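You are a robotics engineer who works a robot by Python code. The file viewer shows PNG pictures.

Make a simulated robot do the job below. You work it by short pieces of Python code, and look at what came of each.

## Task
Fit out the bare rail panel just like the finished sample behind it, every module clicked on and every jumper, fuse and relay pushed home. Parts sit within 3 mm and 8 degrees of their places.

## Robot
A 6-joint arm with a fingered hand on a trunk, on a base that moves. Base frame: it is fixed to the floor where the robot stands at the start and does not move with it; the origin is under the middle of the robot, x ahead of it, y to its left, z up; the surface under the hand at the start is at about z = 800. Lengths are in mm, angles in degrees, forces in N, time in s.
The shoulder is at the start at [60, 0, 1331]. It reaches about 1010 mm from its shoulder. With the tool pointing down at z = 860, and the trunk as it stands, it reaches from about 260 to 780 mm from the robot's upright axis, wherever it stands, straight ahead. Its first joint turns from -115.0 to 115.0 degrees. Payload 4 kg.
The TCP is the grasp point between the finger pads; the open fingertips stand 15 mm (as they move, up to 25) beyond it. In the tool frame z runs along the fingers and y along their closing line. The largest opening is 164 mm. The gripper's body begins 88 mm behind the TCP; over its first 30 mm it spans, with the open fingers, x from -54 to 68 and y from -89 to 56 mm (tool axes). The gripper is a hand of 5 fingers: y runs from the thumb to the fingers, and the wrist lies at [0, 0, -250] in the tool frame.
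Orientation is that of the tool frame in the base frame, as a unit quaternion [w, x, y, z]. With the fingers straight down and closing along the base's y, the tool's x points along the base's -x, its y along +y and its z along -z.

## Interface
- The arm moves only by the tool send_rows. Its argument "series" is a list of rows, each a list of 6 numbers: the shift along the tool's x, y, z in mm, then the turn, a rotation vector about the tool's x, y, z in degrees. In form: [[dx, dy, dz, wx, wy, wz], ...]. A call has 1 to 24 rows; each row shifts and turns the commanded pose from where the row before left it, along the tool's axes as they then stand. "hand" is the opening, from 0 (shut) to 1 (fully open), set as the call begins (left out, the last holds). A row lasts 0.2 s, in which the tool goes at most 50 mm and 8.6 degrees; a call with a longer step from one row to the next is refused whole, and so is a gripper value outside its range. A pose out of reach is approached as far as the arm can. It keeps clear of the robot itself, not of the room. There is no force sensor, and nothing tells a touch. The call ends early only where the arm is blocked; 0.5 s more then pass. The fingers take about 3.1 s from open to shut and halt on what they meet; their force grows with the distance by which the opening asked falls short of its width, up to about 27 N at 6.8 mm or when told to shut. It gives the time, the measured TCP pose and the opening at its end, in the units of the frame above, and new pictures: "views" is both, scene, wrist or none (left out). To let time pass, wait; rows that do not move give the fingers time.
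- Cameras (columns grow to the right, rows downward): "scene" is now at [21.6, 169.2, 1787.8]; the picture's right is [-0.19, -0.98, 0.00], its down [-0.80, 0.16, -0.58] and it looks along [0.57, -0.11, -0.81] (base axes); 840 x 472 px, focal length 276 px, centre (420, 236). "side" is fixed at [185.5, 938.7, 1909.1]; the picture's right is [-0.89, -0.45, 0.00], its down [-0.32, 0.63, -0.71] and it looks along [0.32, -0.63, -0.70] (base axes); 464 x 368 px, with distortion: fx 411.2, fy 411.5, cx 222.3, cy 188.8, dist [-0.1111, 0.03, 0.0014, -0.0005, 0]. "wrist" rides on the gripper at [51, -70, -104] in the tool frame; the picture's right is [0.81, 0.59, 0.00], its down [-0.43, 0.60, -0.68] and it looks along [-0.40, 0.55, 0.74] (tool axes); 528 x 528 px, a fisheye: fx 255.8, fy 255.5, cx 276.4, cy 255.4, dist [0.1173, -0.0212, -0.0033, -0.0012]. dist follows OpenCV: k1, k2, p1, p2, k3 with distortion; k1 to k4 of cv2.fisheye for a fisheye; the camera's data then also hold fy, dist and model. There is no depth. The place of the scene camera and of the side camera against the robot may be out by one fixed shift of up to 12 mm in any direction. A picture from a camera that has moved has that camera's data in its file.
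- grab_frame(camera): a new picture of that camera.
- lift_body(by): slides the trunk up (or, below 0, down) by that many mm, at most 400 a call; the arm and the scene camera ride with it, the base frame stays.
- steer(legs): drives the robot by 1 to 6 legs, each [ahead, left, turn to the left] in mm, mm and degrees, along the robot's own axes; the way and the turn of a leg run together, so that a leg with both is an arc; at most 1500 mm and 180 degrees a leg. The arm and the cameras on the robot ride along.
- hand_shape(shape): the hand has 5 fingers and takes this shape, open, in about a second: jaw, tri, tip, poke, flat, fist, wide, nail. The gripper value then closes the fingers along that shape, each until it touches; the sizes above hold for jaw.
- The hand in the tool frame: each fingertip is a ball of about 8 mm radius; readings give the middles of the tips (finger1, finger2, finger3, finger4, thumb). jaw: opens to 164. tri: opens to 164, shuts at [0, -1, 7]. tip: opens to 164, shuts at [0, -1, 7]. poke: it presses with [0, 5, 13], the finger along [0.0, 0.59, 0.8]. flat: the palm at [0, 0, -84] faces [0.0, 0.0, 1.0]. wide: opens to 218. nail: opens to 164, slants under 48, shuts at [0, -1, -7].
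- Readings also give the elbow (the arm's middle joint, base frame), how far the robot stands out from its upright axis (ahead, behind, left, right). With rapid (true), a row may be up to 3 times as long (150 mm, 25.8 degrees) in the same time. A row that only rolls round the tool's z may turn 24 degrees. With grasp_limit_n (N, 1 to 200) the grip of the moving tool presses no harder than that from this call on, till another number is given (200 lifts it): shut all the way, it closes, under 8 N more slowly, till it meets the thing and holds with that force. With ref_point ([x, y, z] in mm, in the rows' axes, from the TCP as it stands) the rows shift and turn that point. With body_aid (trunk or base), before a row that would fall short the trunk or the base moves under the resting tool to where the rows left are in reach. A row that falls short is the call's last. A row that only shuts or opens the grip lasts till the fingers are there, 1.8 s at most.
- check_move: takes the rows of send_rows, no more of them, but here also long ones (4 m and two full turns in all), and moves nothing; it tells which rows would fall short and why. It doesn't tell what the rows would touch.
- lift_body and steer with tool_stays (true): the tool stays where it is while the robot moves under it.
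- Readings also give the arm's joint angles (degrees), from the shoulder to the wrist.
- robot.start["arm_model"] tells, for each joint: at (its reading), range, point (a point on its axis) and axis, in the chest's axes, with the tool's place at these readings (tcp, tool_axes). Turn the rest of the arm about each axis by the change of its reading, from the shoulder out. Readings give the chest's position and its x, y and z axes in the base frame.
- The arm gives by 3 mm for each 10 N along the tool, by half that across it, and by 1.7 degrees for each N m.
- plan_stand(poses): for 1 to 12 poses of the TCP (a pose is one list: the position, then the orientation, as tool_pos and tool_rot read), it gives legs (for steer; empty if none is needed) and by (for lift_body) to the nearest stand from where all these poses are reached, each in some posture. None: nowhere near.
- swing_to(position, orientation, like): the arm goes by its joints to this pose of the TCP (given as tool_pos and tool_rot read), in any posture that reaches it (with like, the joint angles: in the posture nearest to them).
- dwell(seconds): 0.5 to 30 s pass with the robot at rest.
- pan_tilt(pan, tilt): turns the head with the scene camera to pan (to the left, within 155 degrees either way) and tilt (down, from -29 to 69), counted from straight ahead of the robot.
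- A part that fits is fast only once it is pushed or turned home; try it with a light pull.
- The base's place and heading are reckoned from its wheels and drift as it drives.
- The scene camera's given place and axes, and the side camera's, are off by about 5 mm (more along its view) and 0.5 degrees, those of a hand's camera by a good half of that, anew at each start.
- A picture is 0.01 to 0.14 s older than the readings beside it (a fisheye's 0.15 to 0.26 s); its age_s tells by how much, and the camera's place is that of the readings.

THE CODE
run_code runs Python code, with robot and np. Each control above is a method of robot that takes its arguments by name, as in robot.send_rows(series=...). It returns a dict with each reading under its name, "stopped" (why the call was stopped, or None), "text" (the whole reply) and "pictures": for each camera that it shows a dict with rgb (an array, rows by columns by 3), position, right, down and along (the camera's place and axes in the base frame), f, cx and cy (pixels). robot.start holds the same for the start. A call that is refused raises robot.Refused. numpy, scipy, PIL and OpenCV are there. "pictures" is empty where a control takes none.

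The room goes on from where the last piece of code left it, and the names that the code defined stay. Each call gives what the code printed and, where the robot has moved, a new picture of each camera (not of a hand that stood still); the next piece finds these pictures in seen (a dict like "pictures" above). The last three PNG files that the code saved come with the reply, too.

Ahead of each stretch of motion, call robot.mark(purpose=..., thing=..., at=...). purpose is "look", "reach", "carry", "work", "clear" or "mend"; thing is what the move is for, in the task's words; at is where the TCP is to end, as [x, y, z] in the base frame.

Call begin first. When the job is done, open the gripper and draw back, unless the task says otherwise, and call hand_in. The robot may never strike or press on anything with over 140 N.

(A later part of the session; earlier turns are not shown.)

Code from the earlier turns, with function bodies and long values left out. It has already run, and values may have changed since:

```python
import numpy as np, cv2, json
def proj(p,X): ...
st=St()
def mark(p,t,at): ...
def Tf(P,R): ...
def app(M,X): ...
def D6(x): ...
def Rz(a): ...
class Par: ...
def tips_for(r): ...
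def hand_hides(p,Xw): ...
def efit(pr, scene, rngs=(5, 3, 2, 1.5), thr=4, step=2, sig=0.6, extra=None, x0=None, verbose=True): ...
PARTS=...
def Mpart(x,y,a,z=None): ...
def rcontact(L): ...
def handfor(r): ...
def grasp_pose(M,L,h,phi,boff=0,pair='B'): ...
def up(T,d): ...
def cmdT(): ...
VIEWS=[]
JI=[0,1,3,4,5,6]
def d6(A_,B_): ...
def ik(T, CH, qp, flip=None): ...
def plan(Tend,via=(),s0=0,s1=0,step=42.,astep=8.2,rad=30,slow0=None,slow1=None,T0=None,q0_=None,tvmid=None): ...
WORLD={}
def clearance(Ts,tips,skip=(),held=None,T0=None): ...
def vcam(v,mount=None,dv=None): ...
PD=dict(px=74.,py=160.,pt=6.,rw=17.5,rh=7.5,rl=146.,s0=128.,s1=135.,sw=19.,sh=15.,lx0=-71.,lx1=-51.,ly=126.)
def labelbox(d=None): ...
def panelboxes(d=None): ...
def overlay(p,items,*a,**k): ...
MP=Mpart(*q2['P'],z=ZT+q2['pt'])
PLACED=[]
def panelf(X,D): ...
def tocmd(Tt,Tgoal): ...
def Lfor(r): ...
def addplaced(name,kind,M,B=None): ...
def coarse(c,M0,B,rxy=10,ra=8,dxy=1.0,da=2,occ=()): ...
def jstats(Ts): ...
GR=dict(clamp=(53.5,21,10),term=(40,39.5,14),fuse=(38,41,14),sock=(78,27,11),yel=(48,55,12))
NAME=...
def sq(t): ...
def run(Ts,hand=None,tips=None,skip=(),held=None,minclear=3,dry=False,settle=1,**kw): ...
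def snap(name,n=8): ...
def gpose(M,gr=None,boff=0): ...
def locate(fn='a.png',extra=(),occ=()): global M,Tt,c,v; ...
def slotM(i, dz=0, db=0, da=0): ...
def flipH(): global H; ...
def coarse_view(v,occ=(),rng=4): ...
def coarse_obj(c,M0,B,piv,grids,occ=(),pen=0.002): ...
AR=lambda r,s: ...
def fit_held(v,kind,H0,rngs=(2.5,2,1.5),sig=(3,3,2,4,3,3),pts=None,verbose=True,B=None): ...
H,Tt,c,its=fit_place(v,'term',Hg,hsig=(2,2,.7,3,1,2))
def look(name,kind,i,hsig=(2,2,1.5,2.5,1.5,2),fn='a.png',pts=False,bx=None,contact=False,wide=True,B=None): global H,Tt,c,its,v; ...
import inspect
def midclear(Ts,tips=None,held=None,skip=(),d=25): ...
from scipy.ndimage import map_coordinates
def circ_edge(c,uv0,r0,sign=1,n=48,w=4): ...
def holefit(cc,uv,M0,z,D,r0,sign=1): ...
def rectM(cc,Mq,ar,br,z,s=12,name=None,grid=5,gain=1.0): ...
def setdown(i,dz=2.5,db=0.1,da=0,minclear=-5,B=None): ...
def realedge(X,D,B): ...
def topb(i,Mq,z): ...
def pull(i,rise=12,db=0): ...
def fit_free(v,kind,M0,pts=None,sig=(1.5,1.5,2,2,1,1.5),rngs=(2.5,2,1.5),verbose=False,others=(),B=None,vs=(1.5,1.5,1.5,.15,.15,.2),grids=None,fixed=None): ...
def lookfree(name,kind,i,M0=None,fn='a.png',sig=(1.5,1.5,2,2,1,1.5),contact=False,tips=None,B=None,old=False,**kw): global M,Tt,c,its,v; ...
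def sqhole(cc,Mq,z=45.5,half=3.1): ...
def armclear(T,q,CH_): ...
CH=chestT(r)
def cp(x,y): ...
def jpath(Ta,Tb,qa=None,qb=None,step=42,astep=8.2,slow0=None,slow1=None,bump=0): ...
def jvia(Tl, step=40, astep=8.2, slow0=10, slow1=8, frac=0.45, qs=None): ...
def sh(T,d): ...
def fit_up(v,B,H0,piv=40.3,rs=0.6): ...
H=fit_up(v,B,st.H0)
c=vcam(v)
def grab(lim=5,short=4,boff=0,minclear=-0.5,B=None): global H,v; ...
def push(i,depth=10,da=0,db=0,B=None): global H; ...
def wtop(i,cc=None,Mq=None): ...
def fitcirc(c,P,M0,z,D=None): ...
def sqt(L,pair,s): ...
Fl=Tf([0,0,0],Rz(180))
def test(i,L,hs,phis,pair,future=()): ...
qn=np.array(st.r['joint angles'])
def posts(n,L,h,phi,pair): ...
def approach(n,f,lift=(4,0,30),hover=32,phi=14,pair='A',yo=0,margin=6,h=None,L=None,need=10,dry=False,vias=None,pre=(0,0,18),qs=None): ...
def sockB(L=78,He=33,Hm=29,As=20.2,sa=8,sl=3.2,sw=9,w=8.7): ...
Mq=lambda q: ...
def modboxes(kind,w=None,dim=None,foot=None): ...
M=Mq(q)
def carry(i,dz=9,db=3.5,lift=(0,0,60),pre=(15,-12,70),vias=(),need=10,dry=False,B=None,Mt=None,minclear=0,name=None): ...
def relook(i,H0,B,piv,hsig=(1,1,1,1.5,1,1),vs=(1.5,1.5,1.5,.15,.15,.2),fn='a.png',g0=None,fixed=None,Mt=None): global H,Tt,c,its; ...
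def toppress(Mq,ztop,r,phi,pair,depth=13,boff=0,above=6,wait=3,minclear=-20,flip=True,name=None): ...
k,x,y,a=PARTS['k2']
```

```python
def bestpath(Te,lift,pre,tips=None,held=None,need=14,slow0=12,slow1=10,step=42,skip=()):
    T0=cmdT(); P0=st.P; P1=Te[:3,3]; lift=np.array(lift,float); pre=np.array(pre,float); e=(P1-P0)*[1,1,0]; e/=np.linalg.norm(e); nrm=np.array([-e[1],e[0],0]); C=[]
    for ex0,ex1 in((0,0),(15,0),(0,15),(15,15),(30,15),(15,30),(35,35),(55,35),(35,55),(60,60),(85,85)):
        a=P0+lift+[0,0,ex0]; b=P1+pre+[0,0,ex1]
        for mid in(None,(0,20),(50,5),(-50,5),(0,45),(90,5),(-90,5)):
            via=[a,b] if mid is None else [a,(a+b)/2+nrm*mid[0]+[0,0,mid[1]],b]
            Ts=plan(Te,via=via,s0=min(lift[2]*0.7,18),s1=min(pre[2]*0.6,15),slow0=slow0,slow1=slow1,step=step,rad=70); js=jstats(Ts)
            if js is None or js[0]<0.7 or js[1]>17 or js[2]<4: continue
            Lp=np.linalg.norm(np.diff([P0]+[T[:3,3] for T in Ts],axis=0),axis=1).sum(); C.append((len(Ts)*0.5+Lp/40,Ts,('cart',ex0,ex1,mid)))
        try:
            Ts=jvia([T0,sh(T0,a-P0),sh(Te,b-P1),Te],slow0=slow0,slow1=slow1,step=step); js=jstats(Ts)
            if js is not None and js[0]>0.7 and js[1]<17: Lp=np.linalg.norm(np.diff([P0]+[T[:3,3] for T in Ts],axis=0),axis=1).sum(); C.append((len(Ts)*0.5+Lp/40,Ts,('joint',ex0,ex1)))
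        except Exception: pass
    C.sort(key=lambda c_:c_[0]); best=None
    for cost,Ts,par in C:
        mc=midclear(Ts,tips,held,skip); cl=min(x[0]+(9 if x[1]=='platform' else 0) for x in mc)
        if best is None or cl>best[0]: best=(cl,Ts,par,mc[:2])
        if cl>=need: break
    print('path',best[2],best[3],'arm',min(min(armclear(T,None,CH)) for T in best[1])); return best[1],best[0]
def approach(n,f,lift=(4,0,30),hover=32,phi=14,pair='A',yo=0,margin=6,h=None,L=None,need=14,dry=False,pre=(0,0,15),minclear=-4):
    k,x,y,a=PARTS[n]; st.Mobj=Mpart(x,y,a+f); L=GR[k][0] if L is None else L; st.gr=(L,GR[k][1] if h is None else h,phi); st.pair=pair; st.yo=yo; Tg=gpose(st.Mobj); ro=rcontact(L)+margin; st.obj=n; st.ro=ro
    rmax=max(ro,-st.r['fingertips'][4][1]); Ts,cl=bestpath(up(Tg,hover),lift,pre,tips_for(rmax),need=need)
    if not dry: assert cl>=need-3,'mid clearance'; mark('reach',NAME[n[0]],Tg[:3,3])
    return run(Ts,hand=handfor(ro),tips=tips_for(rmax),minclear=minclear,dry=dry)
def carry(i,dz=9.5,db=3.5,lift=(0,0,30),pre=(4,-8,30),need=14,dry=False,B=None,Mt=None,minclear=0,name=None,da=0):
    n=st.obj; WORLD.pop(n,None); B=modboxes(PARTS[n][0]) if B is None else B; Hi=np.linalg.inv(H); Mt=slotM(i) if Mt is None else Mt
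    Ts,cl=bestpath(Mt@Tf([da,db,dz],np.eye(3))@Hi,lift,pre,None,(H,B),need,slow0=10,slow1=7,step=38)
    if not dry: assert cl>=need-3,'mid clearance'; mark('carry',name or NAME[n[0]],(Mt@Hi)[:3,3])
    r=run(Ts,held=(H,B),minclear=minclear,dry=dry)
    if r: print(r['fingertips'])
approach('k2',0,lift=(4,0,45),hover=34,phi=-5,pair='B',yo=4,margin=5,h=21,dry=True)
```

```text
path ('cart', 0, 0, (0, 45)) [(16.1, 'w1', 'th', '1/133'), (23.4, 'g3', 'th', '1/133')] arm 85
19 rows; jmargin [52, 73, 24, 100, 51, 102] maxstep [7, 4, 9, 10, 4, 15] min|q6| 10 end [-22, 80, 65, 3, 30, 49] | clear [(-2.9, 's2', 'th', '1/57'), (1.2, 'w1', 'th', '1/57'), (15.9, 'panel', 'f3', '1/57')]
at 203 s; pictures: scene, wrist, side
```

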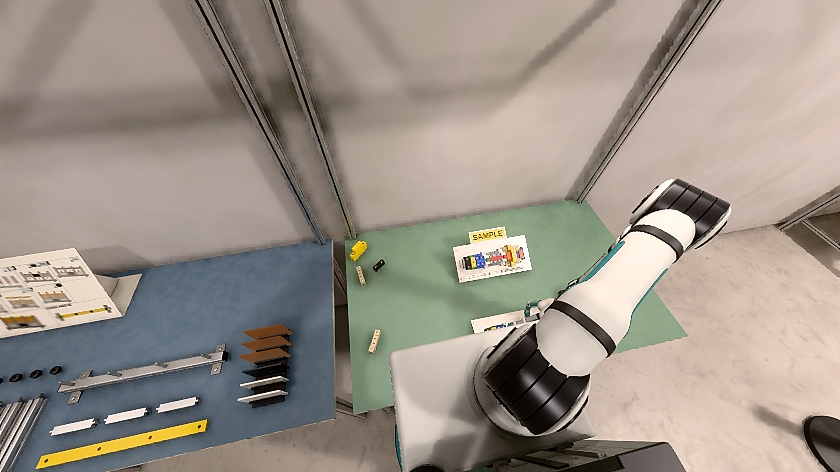

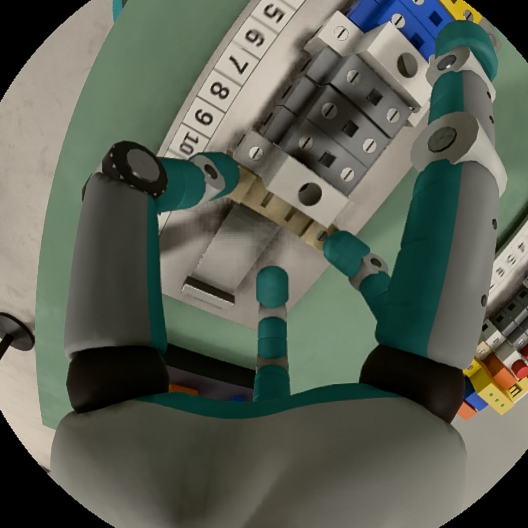

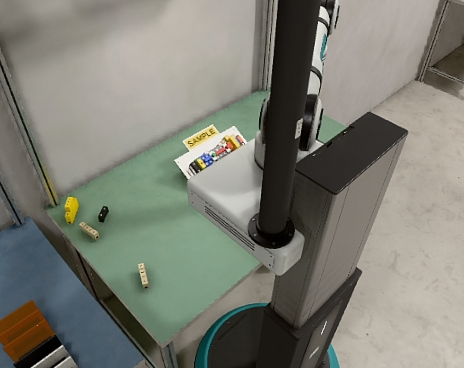

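```python
approach('k2',0,lift=(4,0,45),hover=34,phi=-5,pair='B',yo=4,margin=5,h=21)
locate(extra=[WORLD['y'],WORLD['s3']]); overlay(c,[(M,modboxes('clamp')),WORLD['y'],WORLD['s3']],'b.png',2,bx=(0,0,528,400),gamma=0.8,both=False)
```

```text
path ('cart', 0, 0, (0, 45)) [(16.1, 'w1', 'th', '1/133'), (23.4, 'g3', 'th', '1/133')] arm 85
19 rows; jmargin [52, 73, 24, 100, 51, 102] maxstep [7, 4, 9, 10, 4, 15] min|q6| 10 end [-22, 80, 65, 3, 30, 49] | clear [(-2.9, 's2', 'th', '1/57'), (1.2, 'w1', 'th', '1/57'), (15.9, 'panel', 'f3', '1/57')]
t 207.9 cmd [865.4 591.8 862.9] err [-1.2  1.2  1.2] rot [0.07 0.15 0.33] grip 68.3 chest z 1399.7
vs cmd: reading [ 0.56 -1.63 -1.21  0.19 -0.   -0.32] cam [-1.07 -2.31 -2.05  0.09 -0.13 -0.29]
fit n=132 median 0.24 px, inliers 0.85
vs expected [-0.64 -0.48  0.09  0.    0.   -0.5 ] z 0.09
at 208 s; pictures: scene, wrist, side, a.png, b.png
```

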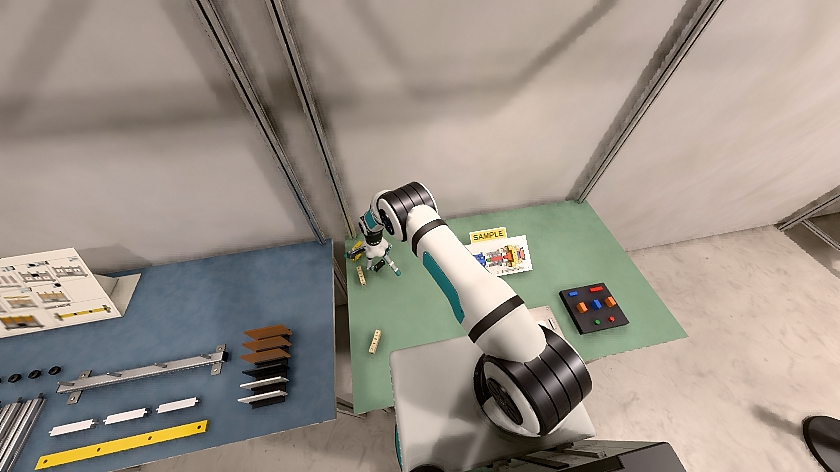

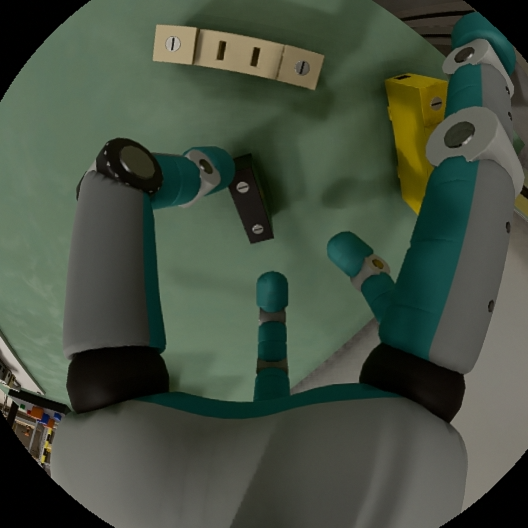

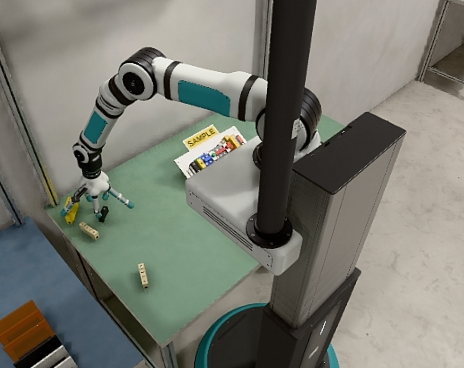

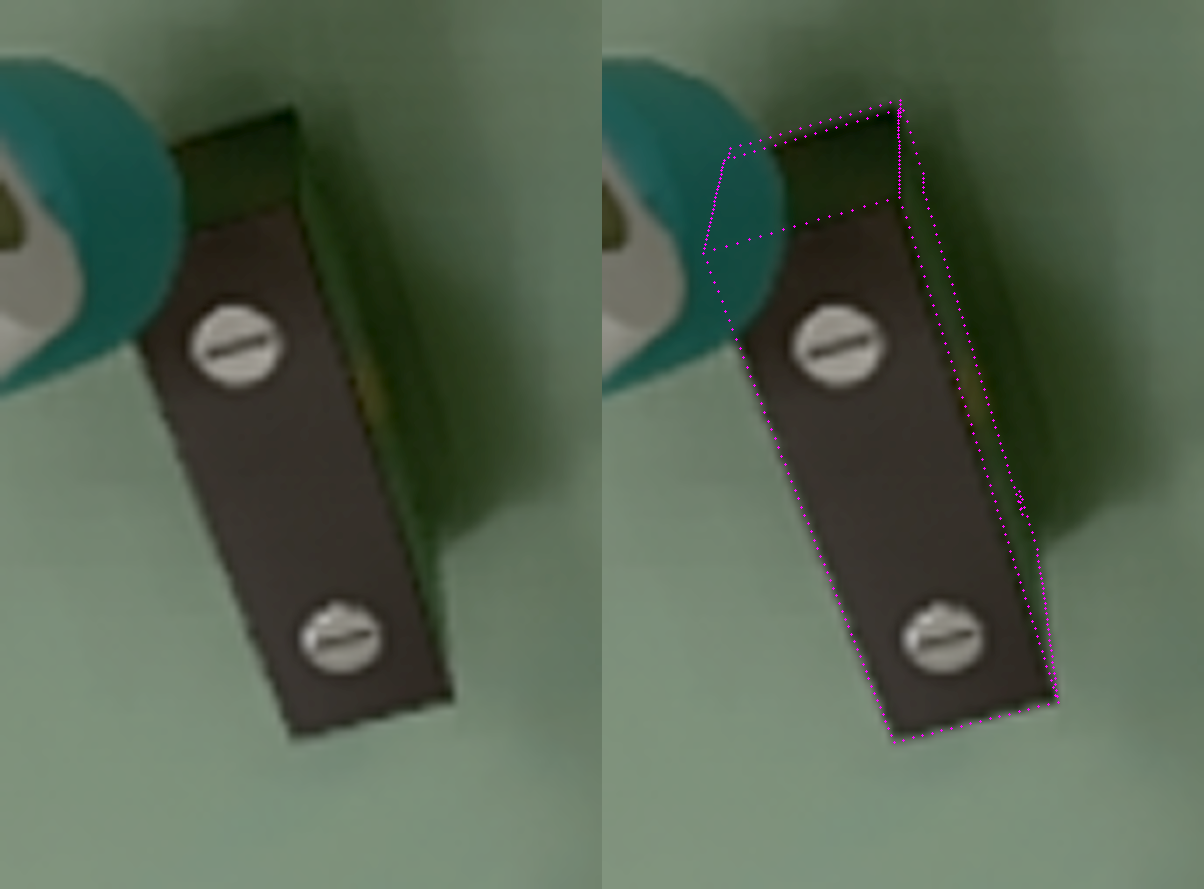

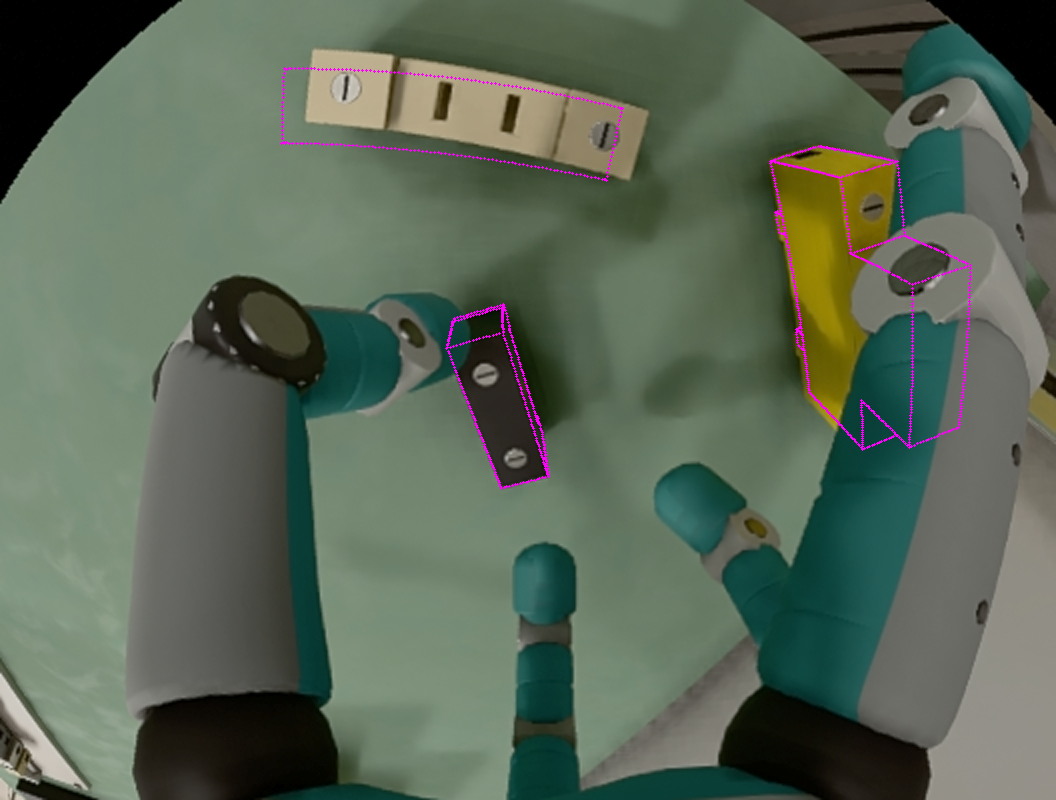

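```python
def refit(n,cc,rng=9,occ=()):
    k,x,y,a=PARTS[n]; B=modboxes(k); M0=coarse(cc,Mpart(x,y,a),B,rng,9,occ=occ); pr=Par(); pr.add('m',np.zeros(3),3); Mq=lambda q:M0@Tf([q['m'][0],q['m'][1],0],Rz(q['m'][2]))
    q=efit(pr,lambda q:[(cc,[(Mq(q),B)],list(occ))],(3,2,1.5),thr=2.5); Mf=Mq(q); PARTS[n]=(k,Mf[0,3],Mf[1,3],np.degrees(np.arctan2(Mf[1,0],Mf[0,0]))); WORLD[n]=(Mf,B); print(n,np.round(PARTS[n][1:],1))
refit('s3',c)
grab(lim=2.5,boff=0); flipH(); print('tips flipped',np.round(app(np.linalg.inv(H),np.array(st.r['fingertips'])),1).tolist())
carry(14,dz=22,db=-2.5,pre=(0,0,20),dry=True)
```

```text
fit n=184 median 0.14 px, inliers 0.95
s3 [820.1 664.3  10.1]
to grasp [-2.8 -0.4 34.3 -0.2  0.   0.8]
3 rows; jmargin [90, 69, 58, 161, 51, 122] maxstep [0, 4, 4, 1, 0, 1] min|q6| 29 end [-22, 86, 60, 3, 30, 50] | clear [(3.9, 'k2', 'th', '7/9'), (11.7, 'y', 'f1', '9/9'), (12.9, 'table', 'f3', '9/9')]
t 208.9 cmd [865.9 591.5 828.5] err [-0.6  1.2 -0.3] rot [-0.15  0.24  0.27] grip 68.3 chest z 1399.7
grip 54.4 [[106.0, -35.0, -5.0], [17.6, 25.2, 5.8], [-19.9, 29.5, 6.9], [-109.1, -35.2, -5.9], [0.1, -34.5, 6.6]]
fit n=169 median 0.18 px, inliers 0.91
  dh [ 0.91  1.24  0.42 -0.25  0.59  0.35]
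tips in module [[-73.4, 94.2, 40.9], [15.3, 35.5, 25.1], [33.1, 2.5, 21.1], [5.9, -105.1, 23.9], [-33.7, -2.6, 20.6]]
tips flipped [[73.4, -94.2, 40.9], [-15.3, -35.5, 25.1], [-33.1, -2.5, 21.1], [-5.9, 105.1, 23.9], [33.7, 2.6, 20.6]]
path ('cart', 15, 30, None) [(14.8, 'w1', 'held', '143/157'), (23.1, 'g3', 'held', '140/157')] arm 83
23 rows; jmargin [50, 72, 26, 84, 51, 61] maxstep [6, 5, 9, 15, 4, 21] min|q6| 5 end [62, 66, 108, 15, 10, -99] | clear [(4.3, 'table', 'held', '1/69'), (7.9, 'panel', 'held', '69/69'), (8.6, 'y', 'f1', '1/69')]
at 211 s; pictures: scene, wrist, side, b.png
```

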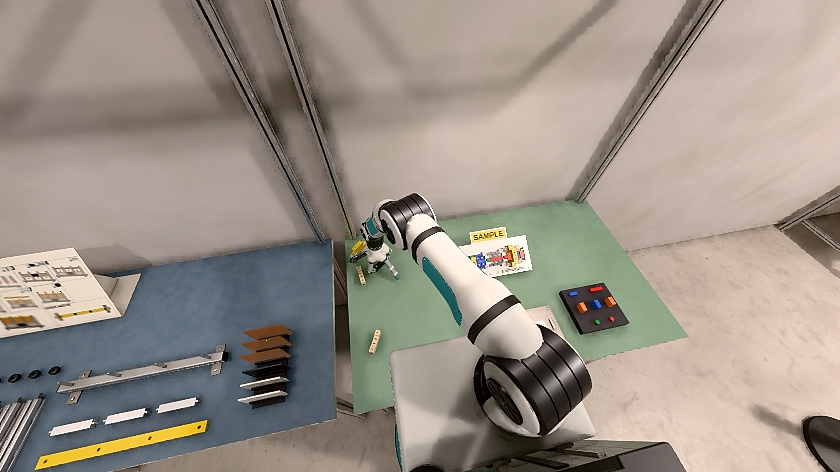

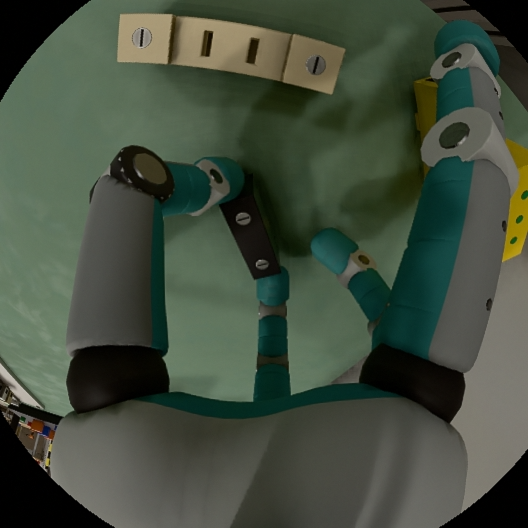

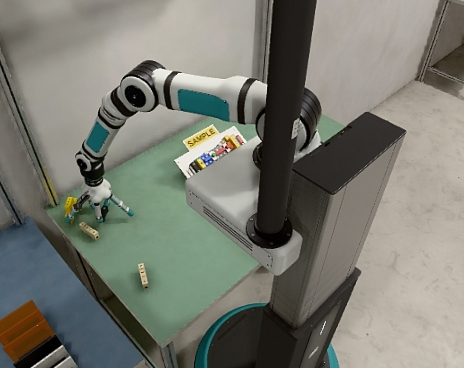

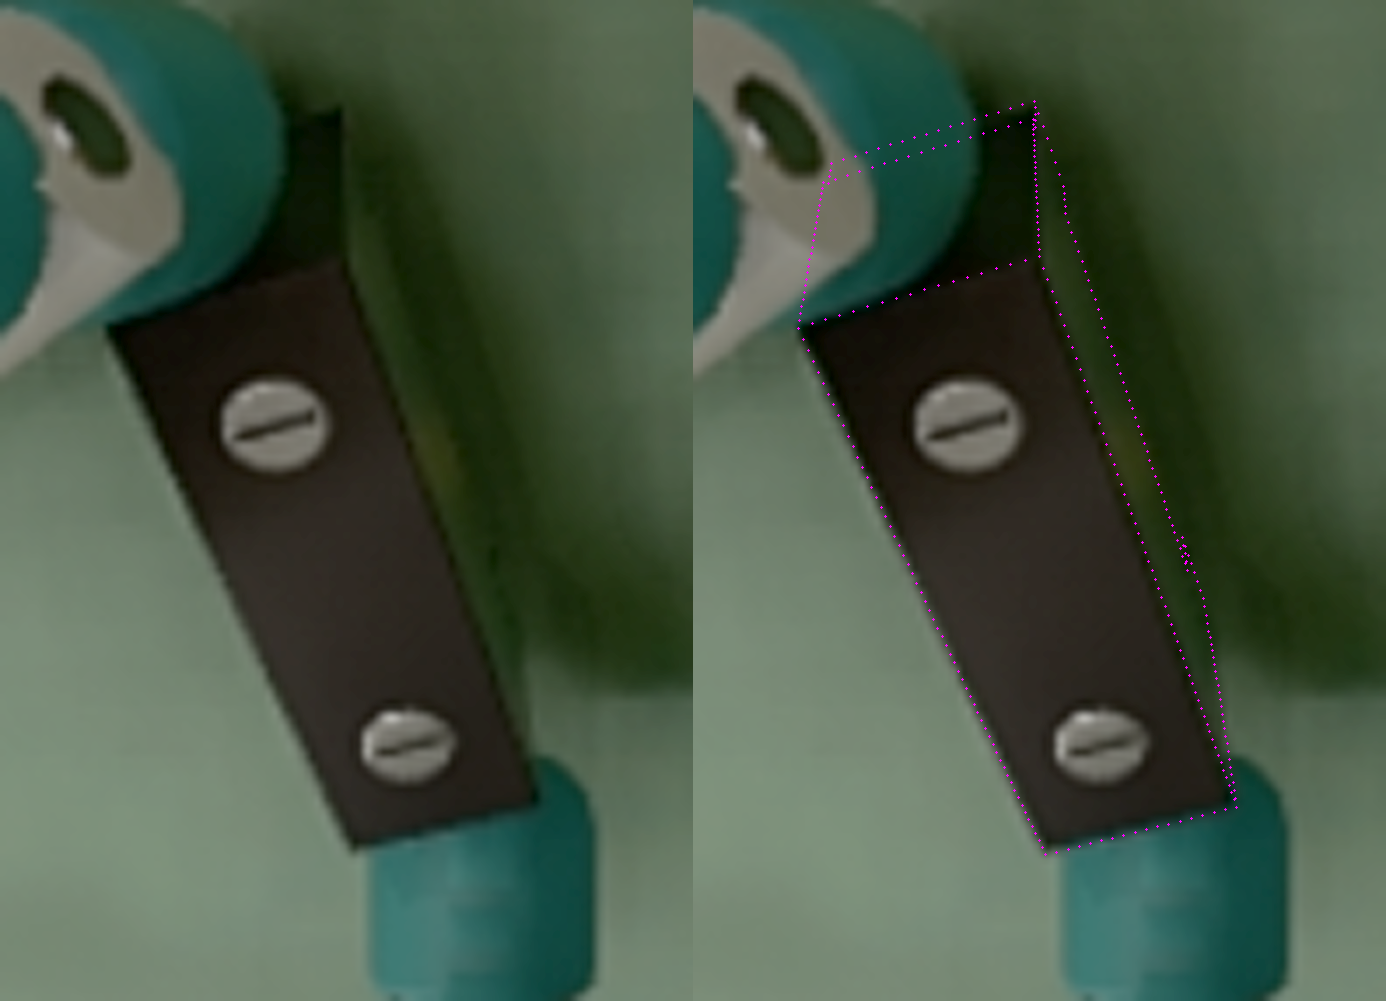

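```python
src=inspect.getsource(bestpath).replace("C.append((len(Ts)*0.5+Lp/40,Ts,('cart'","C.append((len(Ts)*0.5+Lp/40+max(js[1]-9,0)*0.4,Ts,('cart'"); exec(src)
carry(14,dz=10,db=-4.5,pre=(0,5,35),dry=True)
```

```text
path ('cart', 15, 30, (0, 45)) [(26.8, 'w1', 'held', '144/154'), (36.3, 'g3', 'held', '139/154')] arm 81
23 rows; jmargin [50, 71, 22, 104, 51, 72] maxstep [6, 5, 9, 10, 4, 16] min|q6| 5 end [62, 68, 107, 16, 10, -100] | clear [(4.4, 'table', 'held', '1/69'), (5.2, 'panel', 'held', '69/69'), (8.6, 'y', 'f1', '1/69')]
at 211 s; pictures: scene, wrist, side
```

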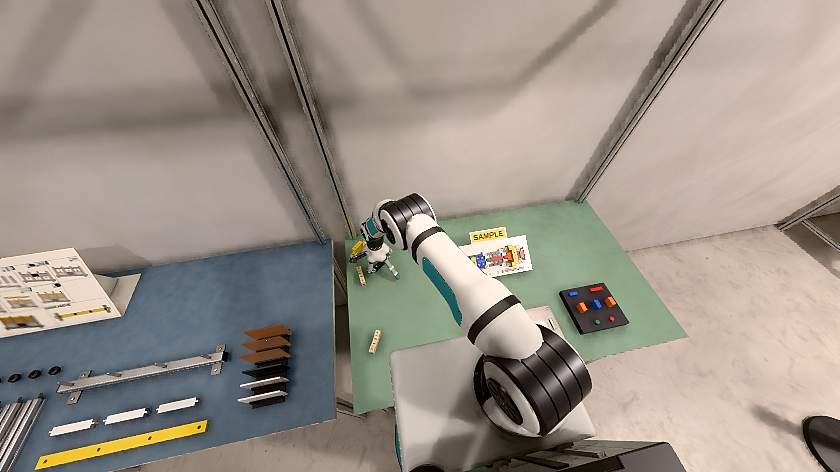

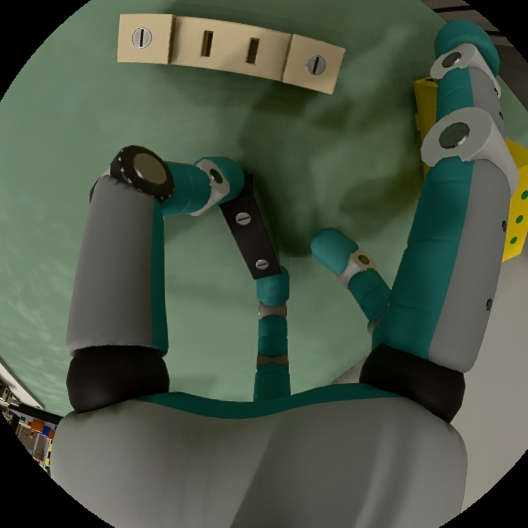

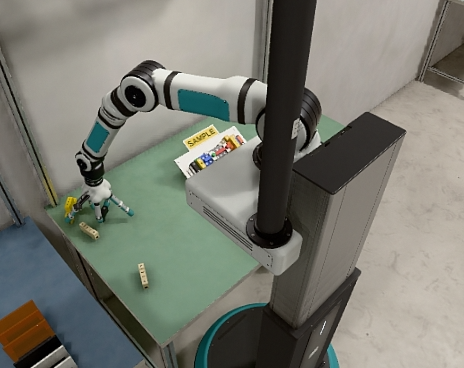

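```python
carry(14,dz=10,db=-4.5,pre=(0,5,35))
B=modboxes('clamp'); v=snap('k2 over'); relook(14,H,B,21,hsig=(1.5,1.5,1.2,2.5,1,1.5),vs=(1.5,1.5,1.5,.08,.08,.12)); overlay(c,its,'b.png',3,bx=(130,0,470,340),gamma=0.8,both=False)
```

```text
path ('cart', 15, 30, (0, 45)) [(26.8, 'w1', 'held', '144/154'), (36.3, 'g3', 'held', '139/154')] arm 81
23 rows; jmargin [50, 71, 22, 104, 51, 72] maxstep [6, 5, 9, 10, 4, 16] min|q6| 5 end [62, 68, 107, 16, 10, -100] | clear [(4.4, 'table', 'held', '1/69'), (5.2, 'panel', 'held', '69/69'), (8.6, 'y', 'f1', '1/69')]
t 216.3 cmd [470.4   7.8 848.7] err [-1.1  0.3  0.6] rot [-0.04 -0.19 -0.03] grip 54.4 chest z 1399.8
[[103.7, -33.1, -2.8], [17.6, 25.2, 5.8], [-20.1, 28.9, 5.9], [-109.1, -35.2, -5.9], [0.1, -34.5, 6.6]]
fit n=1139 median 0.30 px, inliers 0.86
  dv [-2.04 -2.75 -0.49 -0.23  0.11 -0.03] dh [-0.32  0.03  0.04  0.3  -0.48 -0.29]
vs place [ 2.36 -1.67 10.89  0.14 -0.17 -0.32]  tool true-cmd [-2.67 -2.76  0.87]
tips in part [[71.7, -92.5, 38.5], [-14.7, -35.6, 25.4], [-32.3, -2.1, 22.3], [-6.1, 105.0, 23.4], [34.0, 2.7, 20.2]]
at 216 s; pictures: scene, wrist, side, a.png, b.png
```

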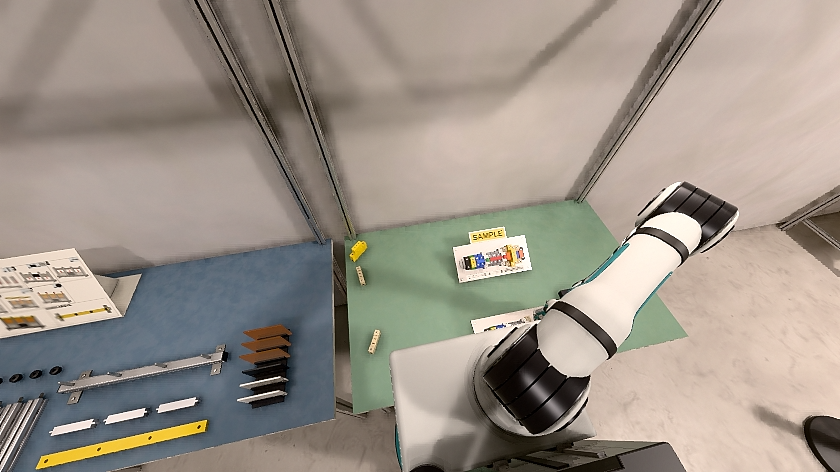

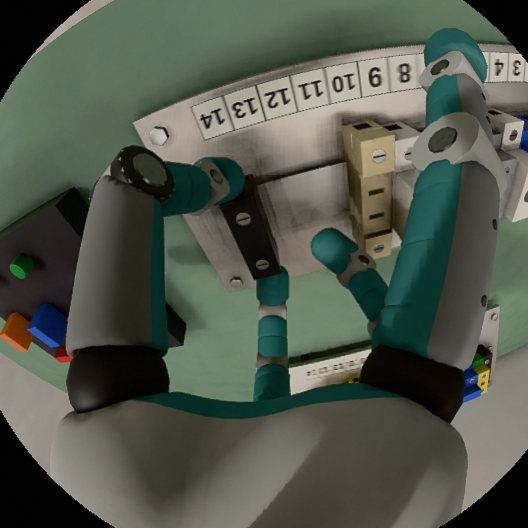

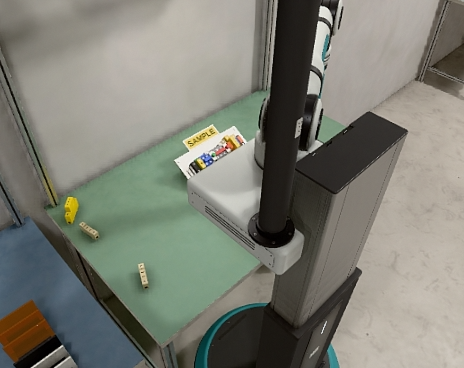

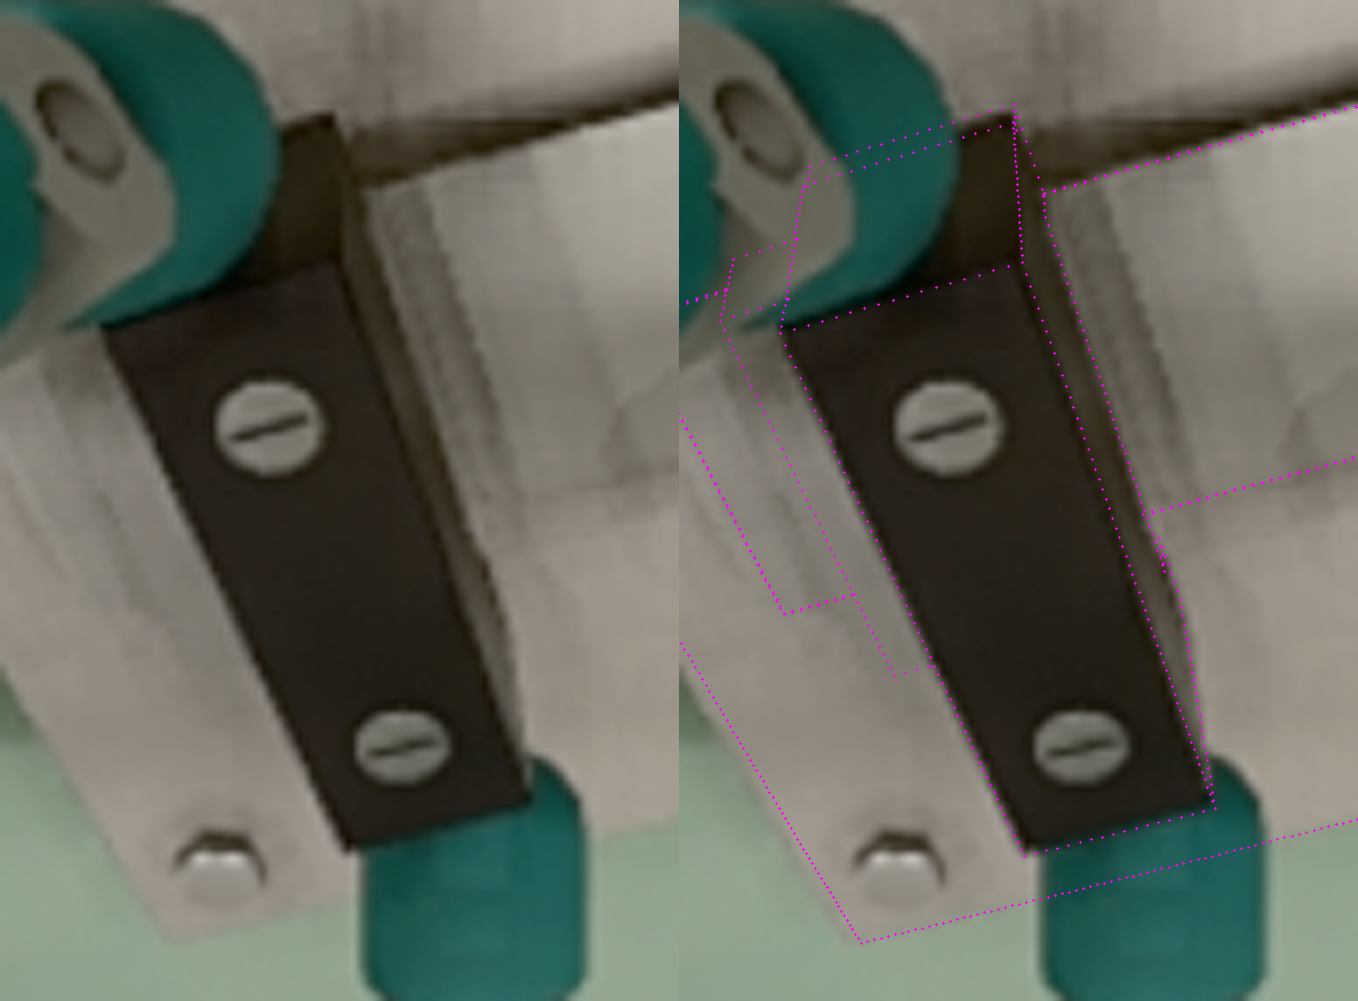

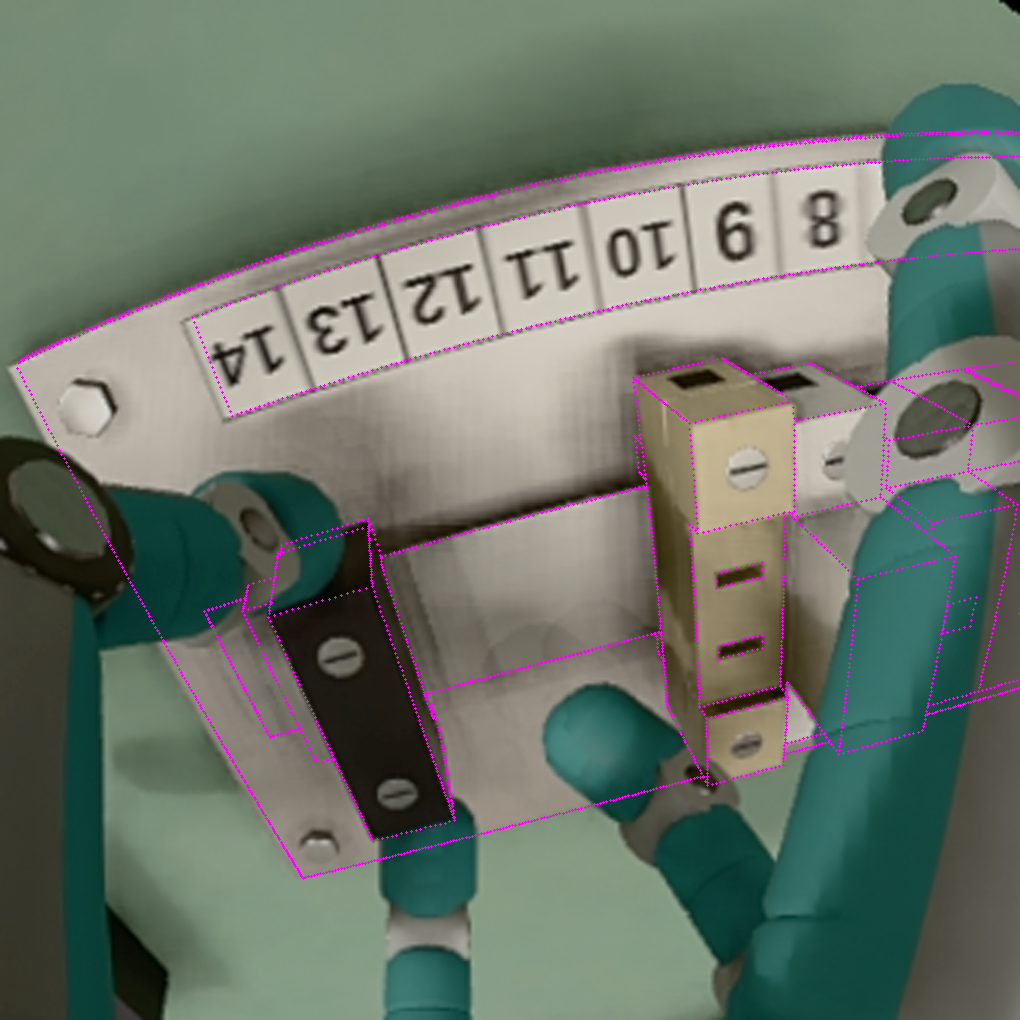

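```python
def labellines(cc,js=range(0,15),z=0.2):
    Mq=MP; out={}
    for j in js:
        y0=(7-j)*18.0; ys=np.arange(y0-3,y0+3.01,0.1); xs=np.r_[np.arange(-68.5,-66,0.5),np.arange(-52,-49.5,0.5)]
        X=app(Mq,np.stack([np.repeat(xs[:,None],len(ys),1),np.repeat(ys[None],len(xs),0),np.full((len(xs),len(ys)),z)],-1).reshape(-1,3)); uv=proj(cc,X)
        if (uv<3).any() or (uv>524).any() or hand_hides(cc,X).any(): continue
        g=map_coordinates(cc['rgb'].astype(float).mean(2),[uv[:,1],uv[:,0]],order=3).reshape(len(xs),-1).mean(0); g=g-np.linspace(g[:8].mean(),g[-8:].mean(),len(g)); k=g.argmin(); w=np.clip(g[k]*0.5-g,0,None)*(np.abs(ys-ys[k])<1.2)
        if g[k]<-5: out[j]=round(float(-((ys*w).sum()/w.sum()-y0)),2)
    return out
print(labelbox()); print(labellines(c))
for x in VIEWS:
    if 'dv' in x and ('set' in x['name'] or 'high' in x['name'] or 'standing' in x['name']): print(x['name'],labellines(vcam(x,dv=x['dv'])))
rectM(c,MP,(-80,45),(-170,20),0.2,6,'a.png',grid=9);
```

```text
[array([[ -70.22205654, -125.9831776 ,   -0.3       ],
       [ -51.00511726,  125.9831776 ,    0.2       ]])]
{8: 1.79, 9: 1.53, 10: 1.72, 11: 2.2, 12: 2.15, 13: 2.06, 14: 1.9}
pe set {1: -0.24, 4: 0.2}
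pe set2 {}
b1 set {2: -0.88, 6: 0.25}
b2 set {0: 0.27, 1: 0.21, 2: 0.1, 3: 0.43}
w2 set {0: -0.04, 1: 0.68, 2: 0.52, 3: 0.47, 4: 0.4}
g2 set {1: 0.63, 2: 0.22, 3: 0.29, 4: 0.71, 5: 0.31}
g1 set {2: 0.59, 3: 0.53, 4: 0.67, 5: 0.67, 6: 0.31}
g3 set {3: 0.46, 4: 0.36, 5: 0.6, 6: 0.59, 7: 1.59}
w1 set {4: 0.62, 5: 0.53, 6: 0.85, 7: 1.48, 8: 1.97}
s2 set {5: 0.66, 6: 0.86, 7: 1.4, 8: 1.49}
s2 standing {5: 0.48, 6: 0.39, 7: 1.65, 8: 1.94}
at 216 s; pictures: a.png
```

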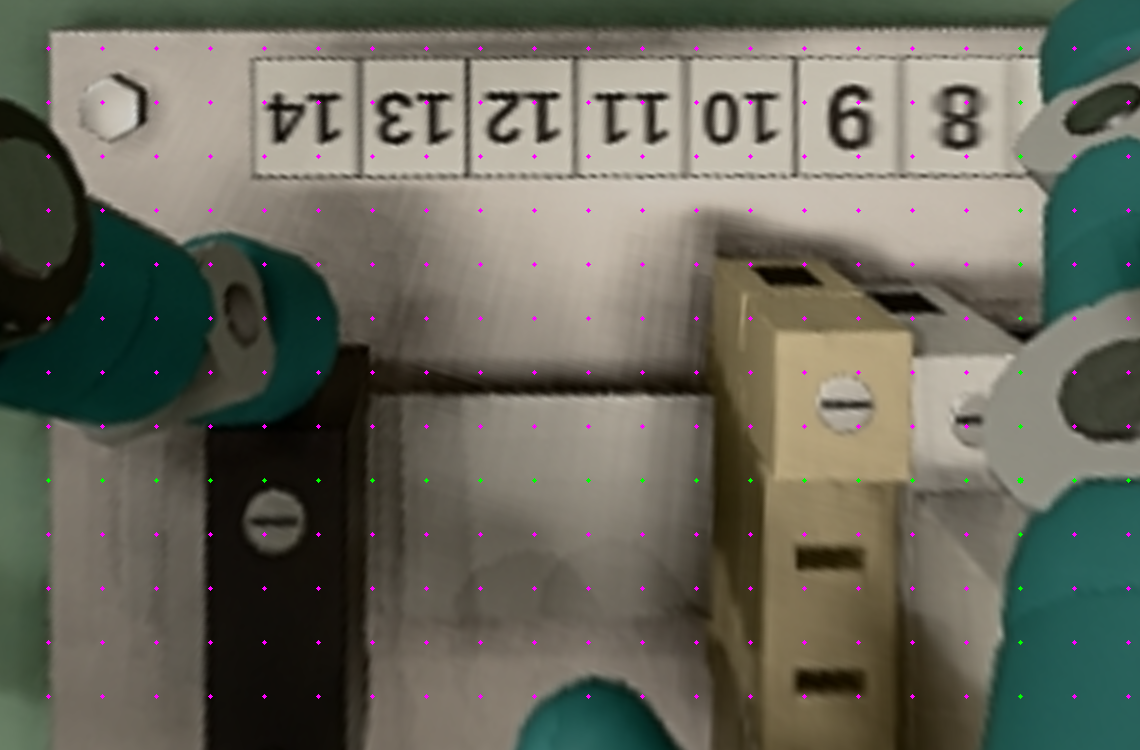

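```python
print({k:round(float(x),2) for k,x in PD.items()})
def pboxes(yi,yo_,ye,yr):
    B=[b.copy() for b in _pb0]; B[0][0,1]=-ye; B[1][0,1]=-yr; B[3][1,1]=-yi; B[3][0,1]=-yo_; return B
_pb0=panelboxes()
for nm in('g3 set','w1 set','w1 pulled','s2 over','s2 set','s2 standing','s2 press'):
    x=[x for x in VIEWS if x['name']==nm][0]; cc=vcam(x,dv=x['dv']); pr=Par(); pr.add('p',np.array([127.4,134.5,160.05,145.4]),3)
    q=efit(pr,lambda q:[(cc,[(MP,pboxes(*q['p']),panelf)],[(p[2],p[3]) for p in PLACED])],(3,2,1.5),thr=2.5,step=1.5,verbose=False); print(nm,np.round(q['p'],2),np.round(q['_sd']['p'],2))
x=[x for x in VIEWS if x['name']=='s2 standing'][0]; cc=vcam(x,dv=x['dv']); overlay(cc,[(MP,_pb0,panelf)],'a.png',8,bx=(175,245,265,320),gamma=0.8,both=True)
```

```text
{'px': 74.86, 'py': 160.06, 'pt': 7.04, 'rw': 17.59, 'rh': 7.7, 'rl': 145.36, 's0': 127.38, 's1': 134.49, 'sw': 20.19, 'sh': 18.24, 'lx0': -70.22, 'lx1': -51.01, 'ly': 125.98, 'ft': 0.2}
g3 set [127.83 134.87 160.24 145.4 ] [0.13 0.21 0.12 3.  ]
w1 set [127.91 134.96 160.18 145.05] [0.1  0.12 0.1  0.1 ]
w1 pulled [127.93 134.99 160.46 145.17] [0.1  0.12 0.1  0.1 ]
s2 over [129.23 136.73 162.06 145.01] [0.08 0.1  0.07 0.08]
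s2 set [128.01 135.43 160.37 144.4 ] [0.08 0.1  0.08 0.08]
s2 standing [127.84 135.05 160.13 146.11] [0.09 0.1  0.08 0.09]
s2 press [127.84 135.12 160.1  145.99] [0.09 0.25 0.08 0.14]
at 216 s; pictures: a.png
```

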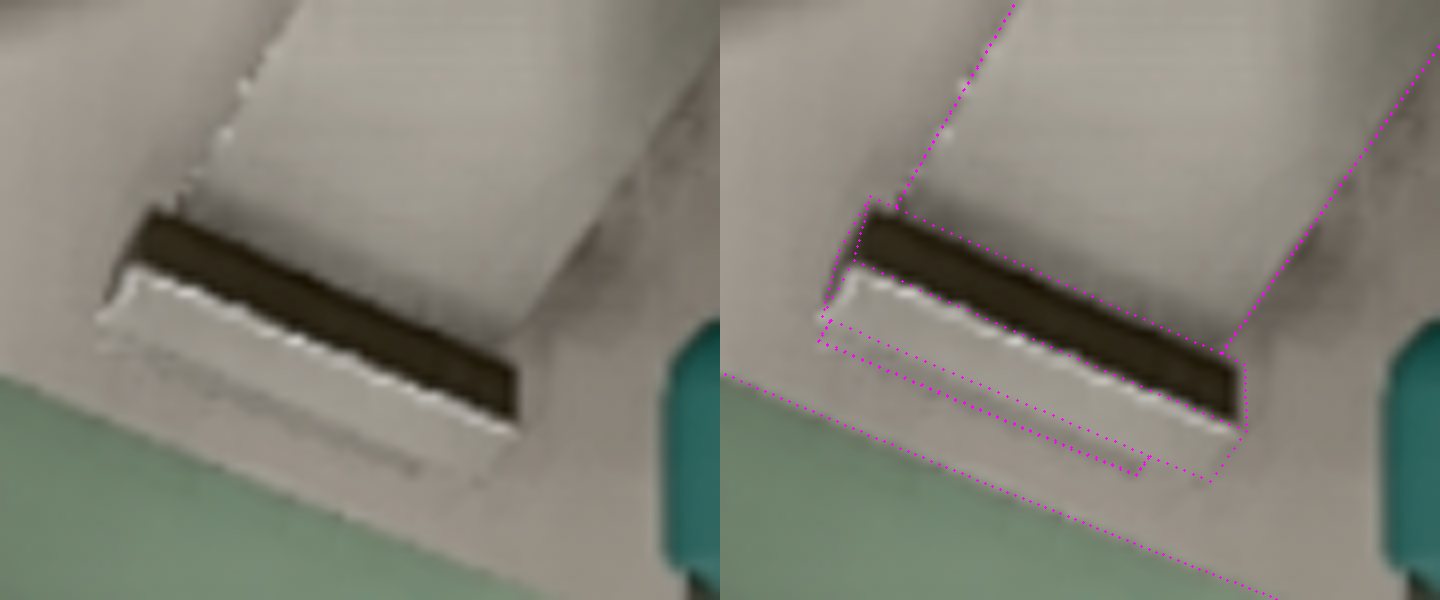

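```python
def setdown(i,dz=2.0,db=0.1,da=0,minclear=-5,B=None,side=1):
    Hi=np.linalg.inv(H); cur=d6(slotM(i),Tt@H); z0=cur[2]; e=(cur[1]-db)
    seq=[(max(7.6,z0-1.5),db+side*0.7+(e-side*0.7)*0.35,da+cur[0]*0.25,0.4),(6.8,db+side*0.5,da,0),(5.6,db+side*0.15,da,0),(3.8,db,da,0),(dz,db,da,0)]
    Ts=[tocmd(Tt,slotM(i,dz=z,db=b,da=a)@D6(np.r_[0,0,0,cur[3:]*f])@Hi) for z,b,a,f in seq]
    return run(Ts,minclear=minclear,held=(H,modboxes(PARTS[st.obj][0]) if B is None else B))
setdown(14,db=1.2,dz=1.6,side=-1)
v=snap('k2 set'); relook(14,H,B,21,vs=(1.5,1.5,1.5,.08,.08,.12)); print(labellines(c))
```

```text
5 rows; jmargin [50, 85, 40, 147, 71, 71] maxstep [0, 1, 1, 1, 1, 1] min|q6| 9 end [62, 70, 105, 17, 10, -101] | clear [(0.0, 'panel', 'held', '9/15'), (7.1, 'tray', 'f4', '15/15'), (10.4, 'table', 'held', '15/15')]
t 217.6 cmd [472.5   4.8 839.5] err [-1.1  0.1  0.9] rot [-0.14  0.07 -0.02] grip 54.4 chest z 1399.8
fit n=1152 median 0.31 px, inliers 0.77
  dv [-0.89 -1.77 -1.44 -0.25  0.03 -0.17] dh [ 0.76  0.32  1.06 -0.29  0.29 -0.37]
vs place [ 0.2   0.37  4.08 -0.11  0.16 -0.2 ]  tool true-cmd [-2.13 -1.62  2.27]
tips in part [[71.5, -92.5, 37.3], [-15.3, -36.0, 24.1], [-31.5, -2.5, 20.5], [-6.8, 99.5, 21.1], [33.3, 2.6, 19.4]]
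{8: 1.72, 9: 1.55, 10: 1.58, 11: 2.04, 12: 1.93, 13: 1.77, 14: 1.59}
at 218 s; pictures: scene, wrist, side, a.png
```

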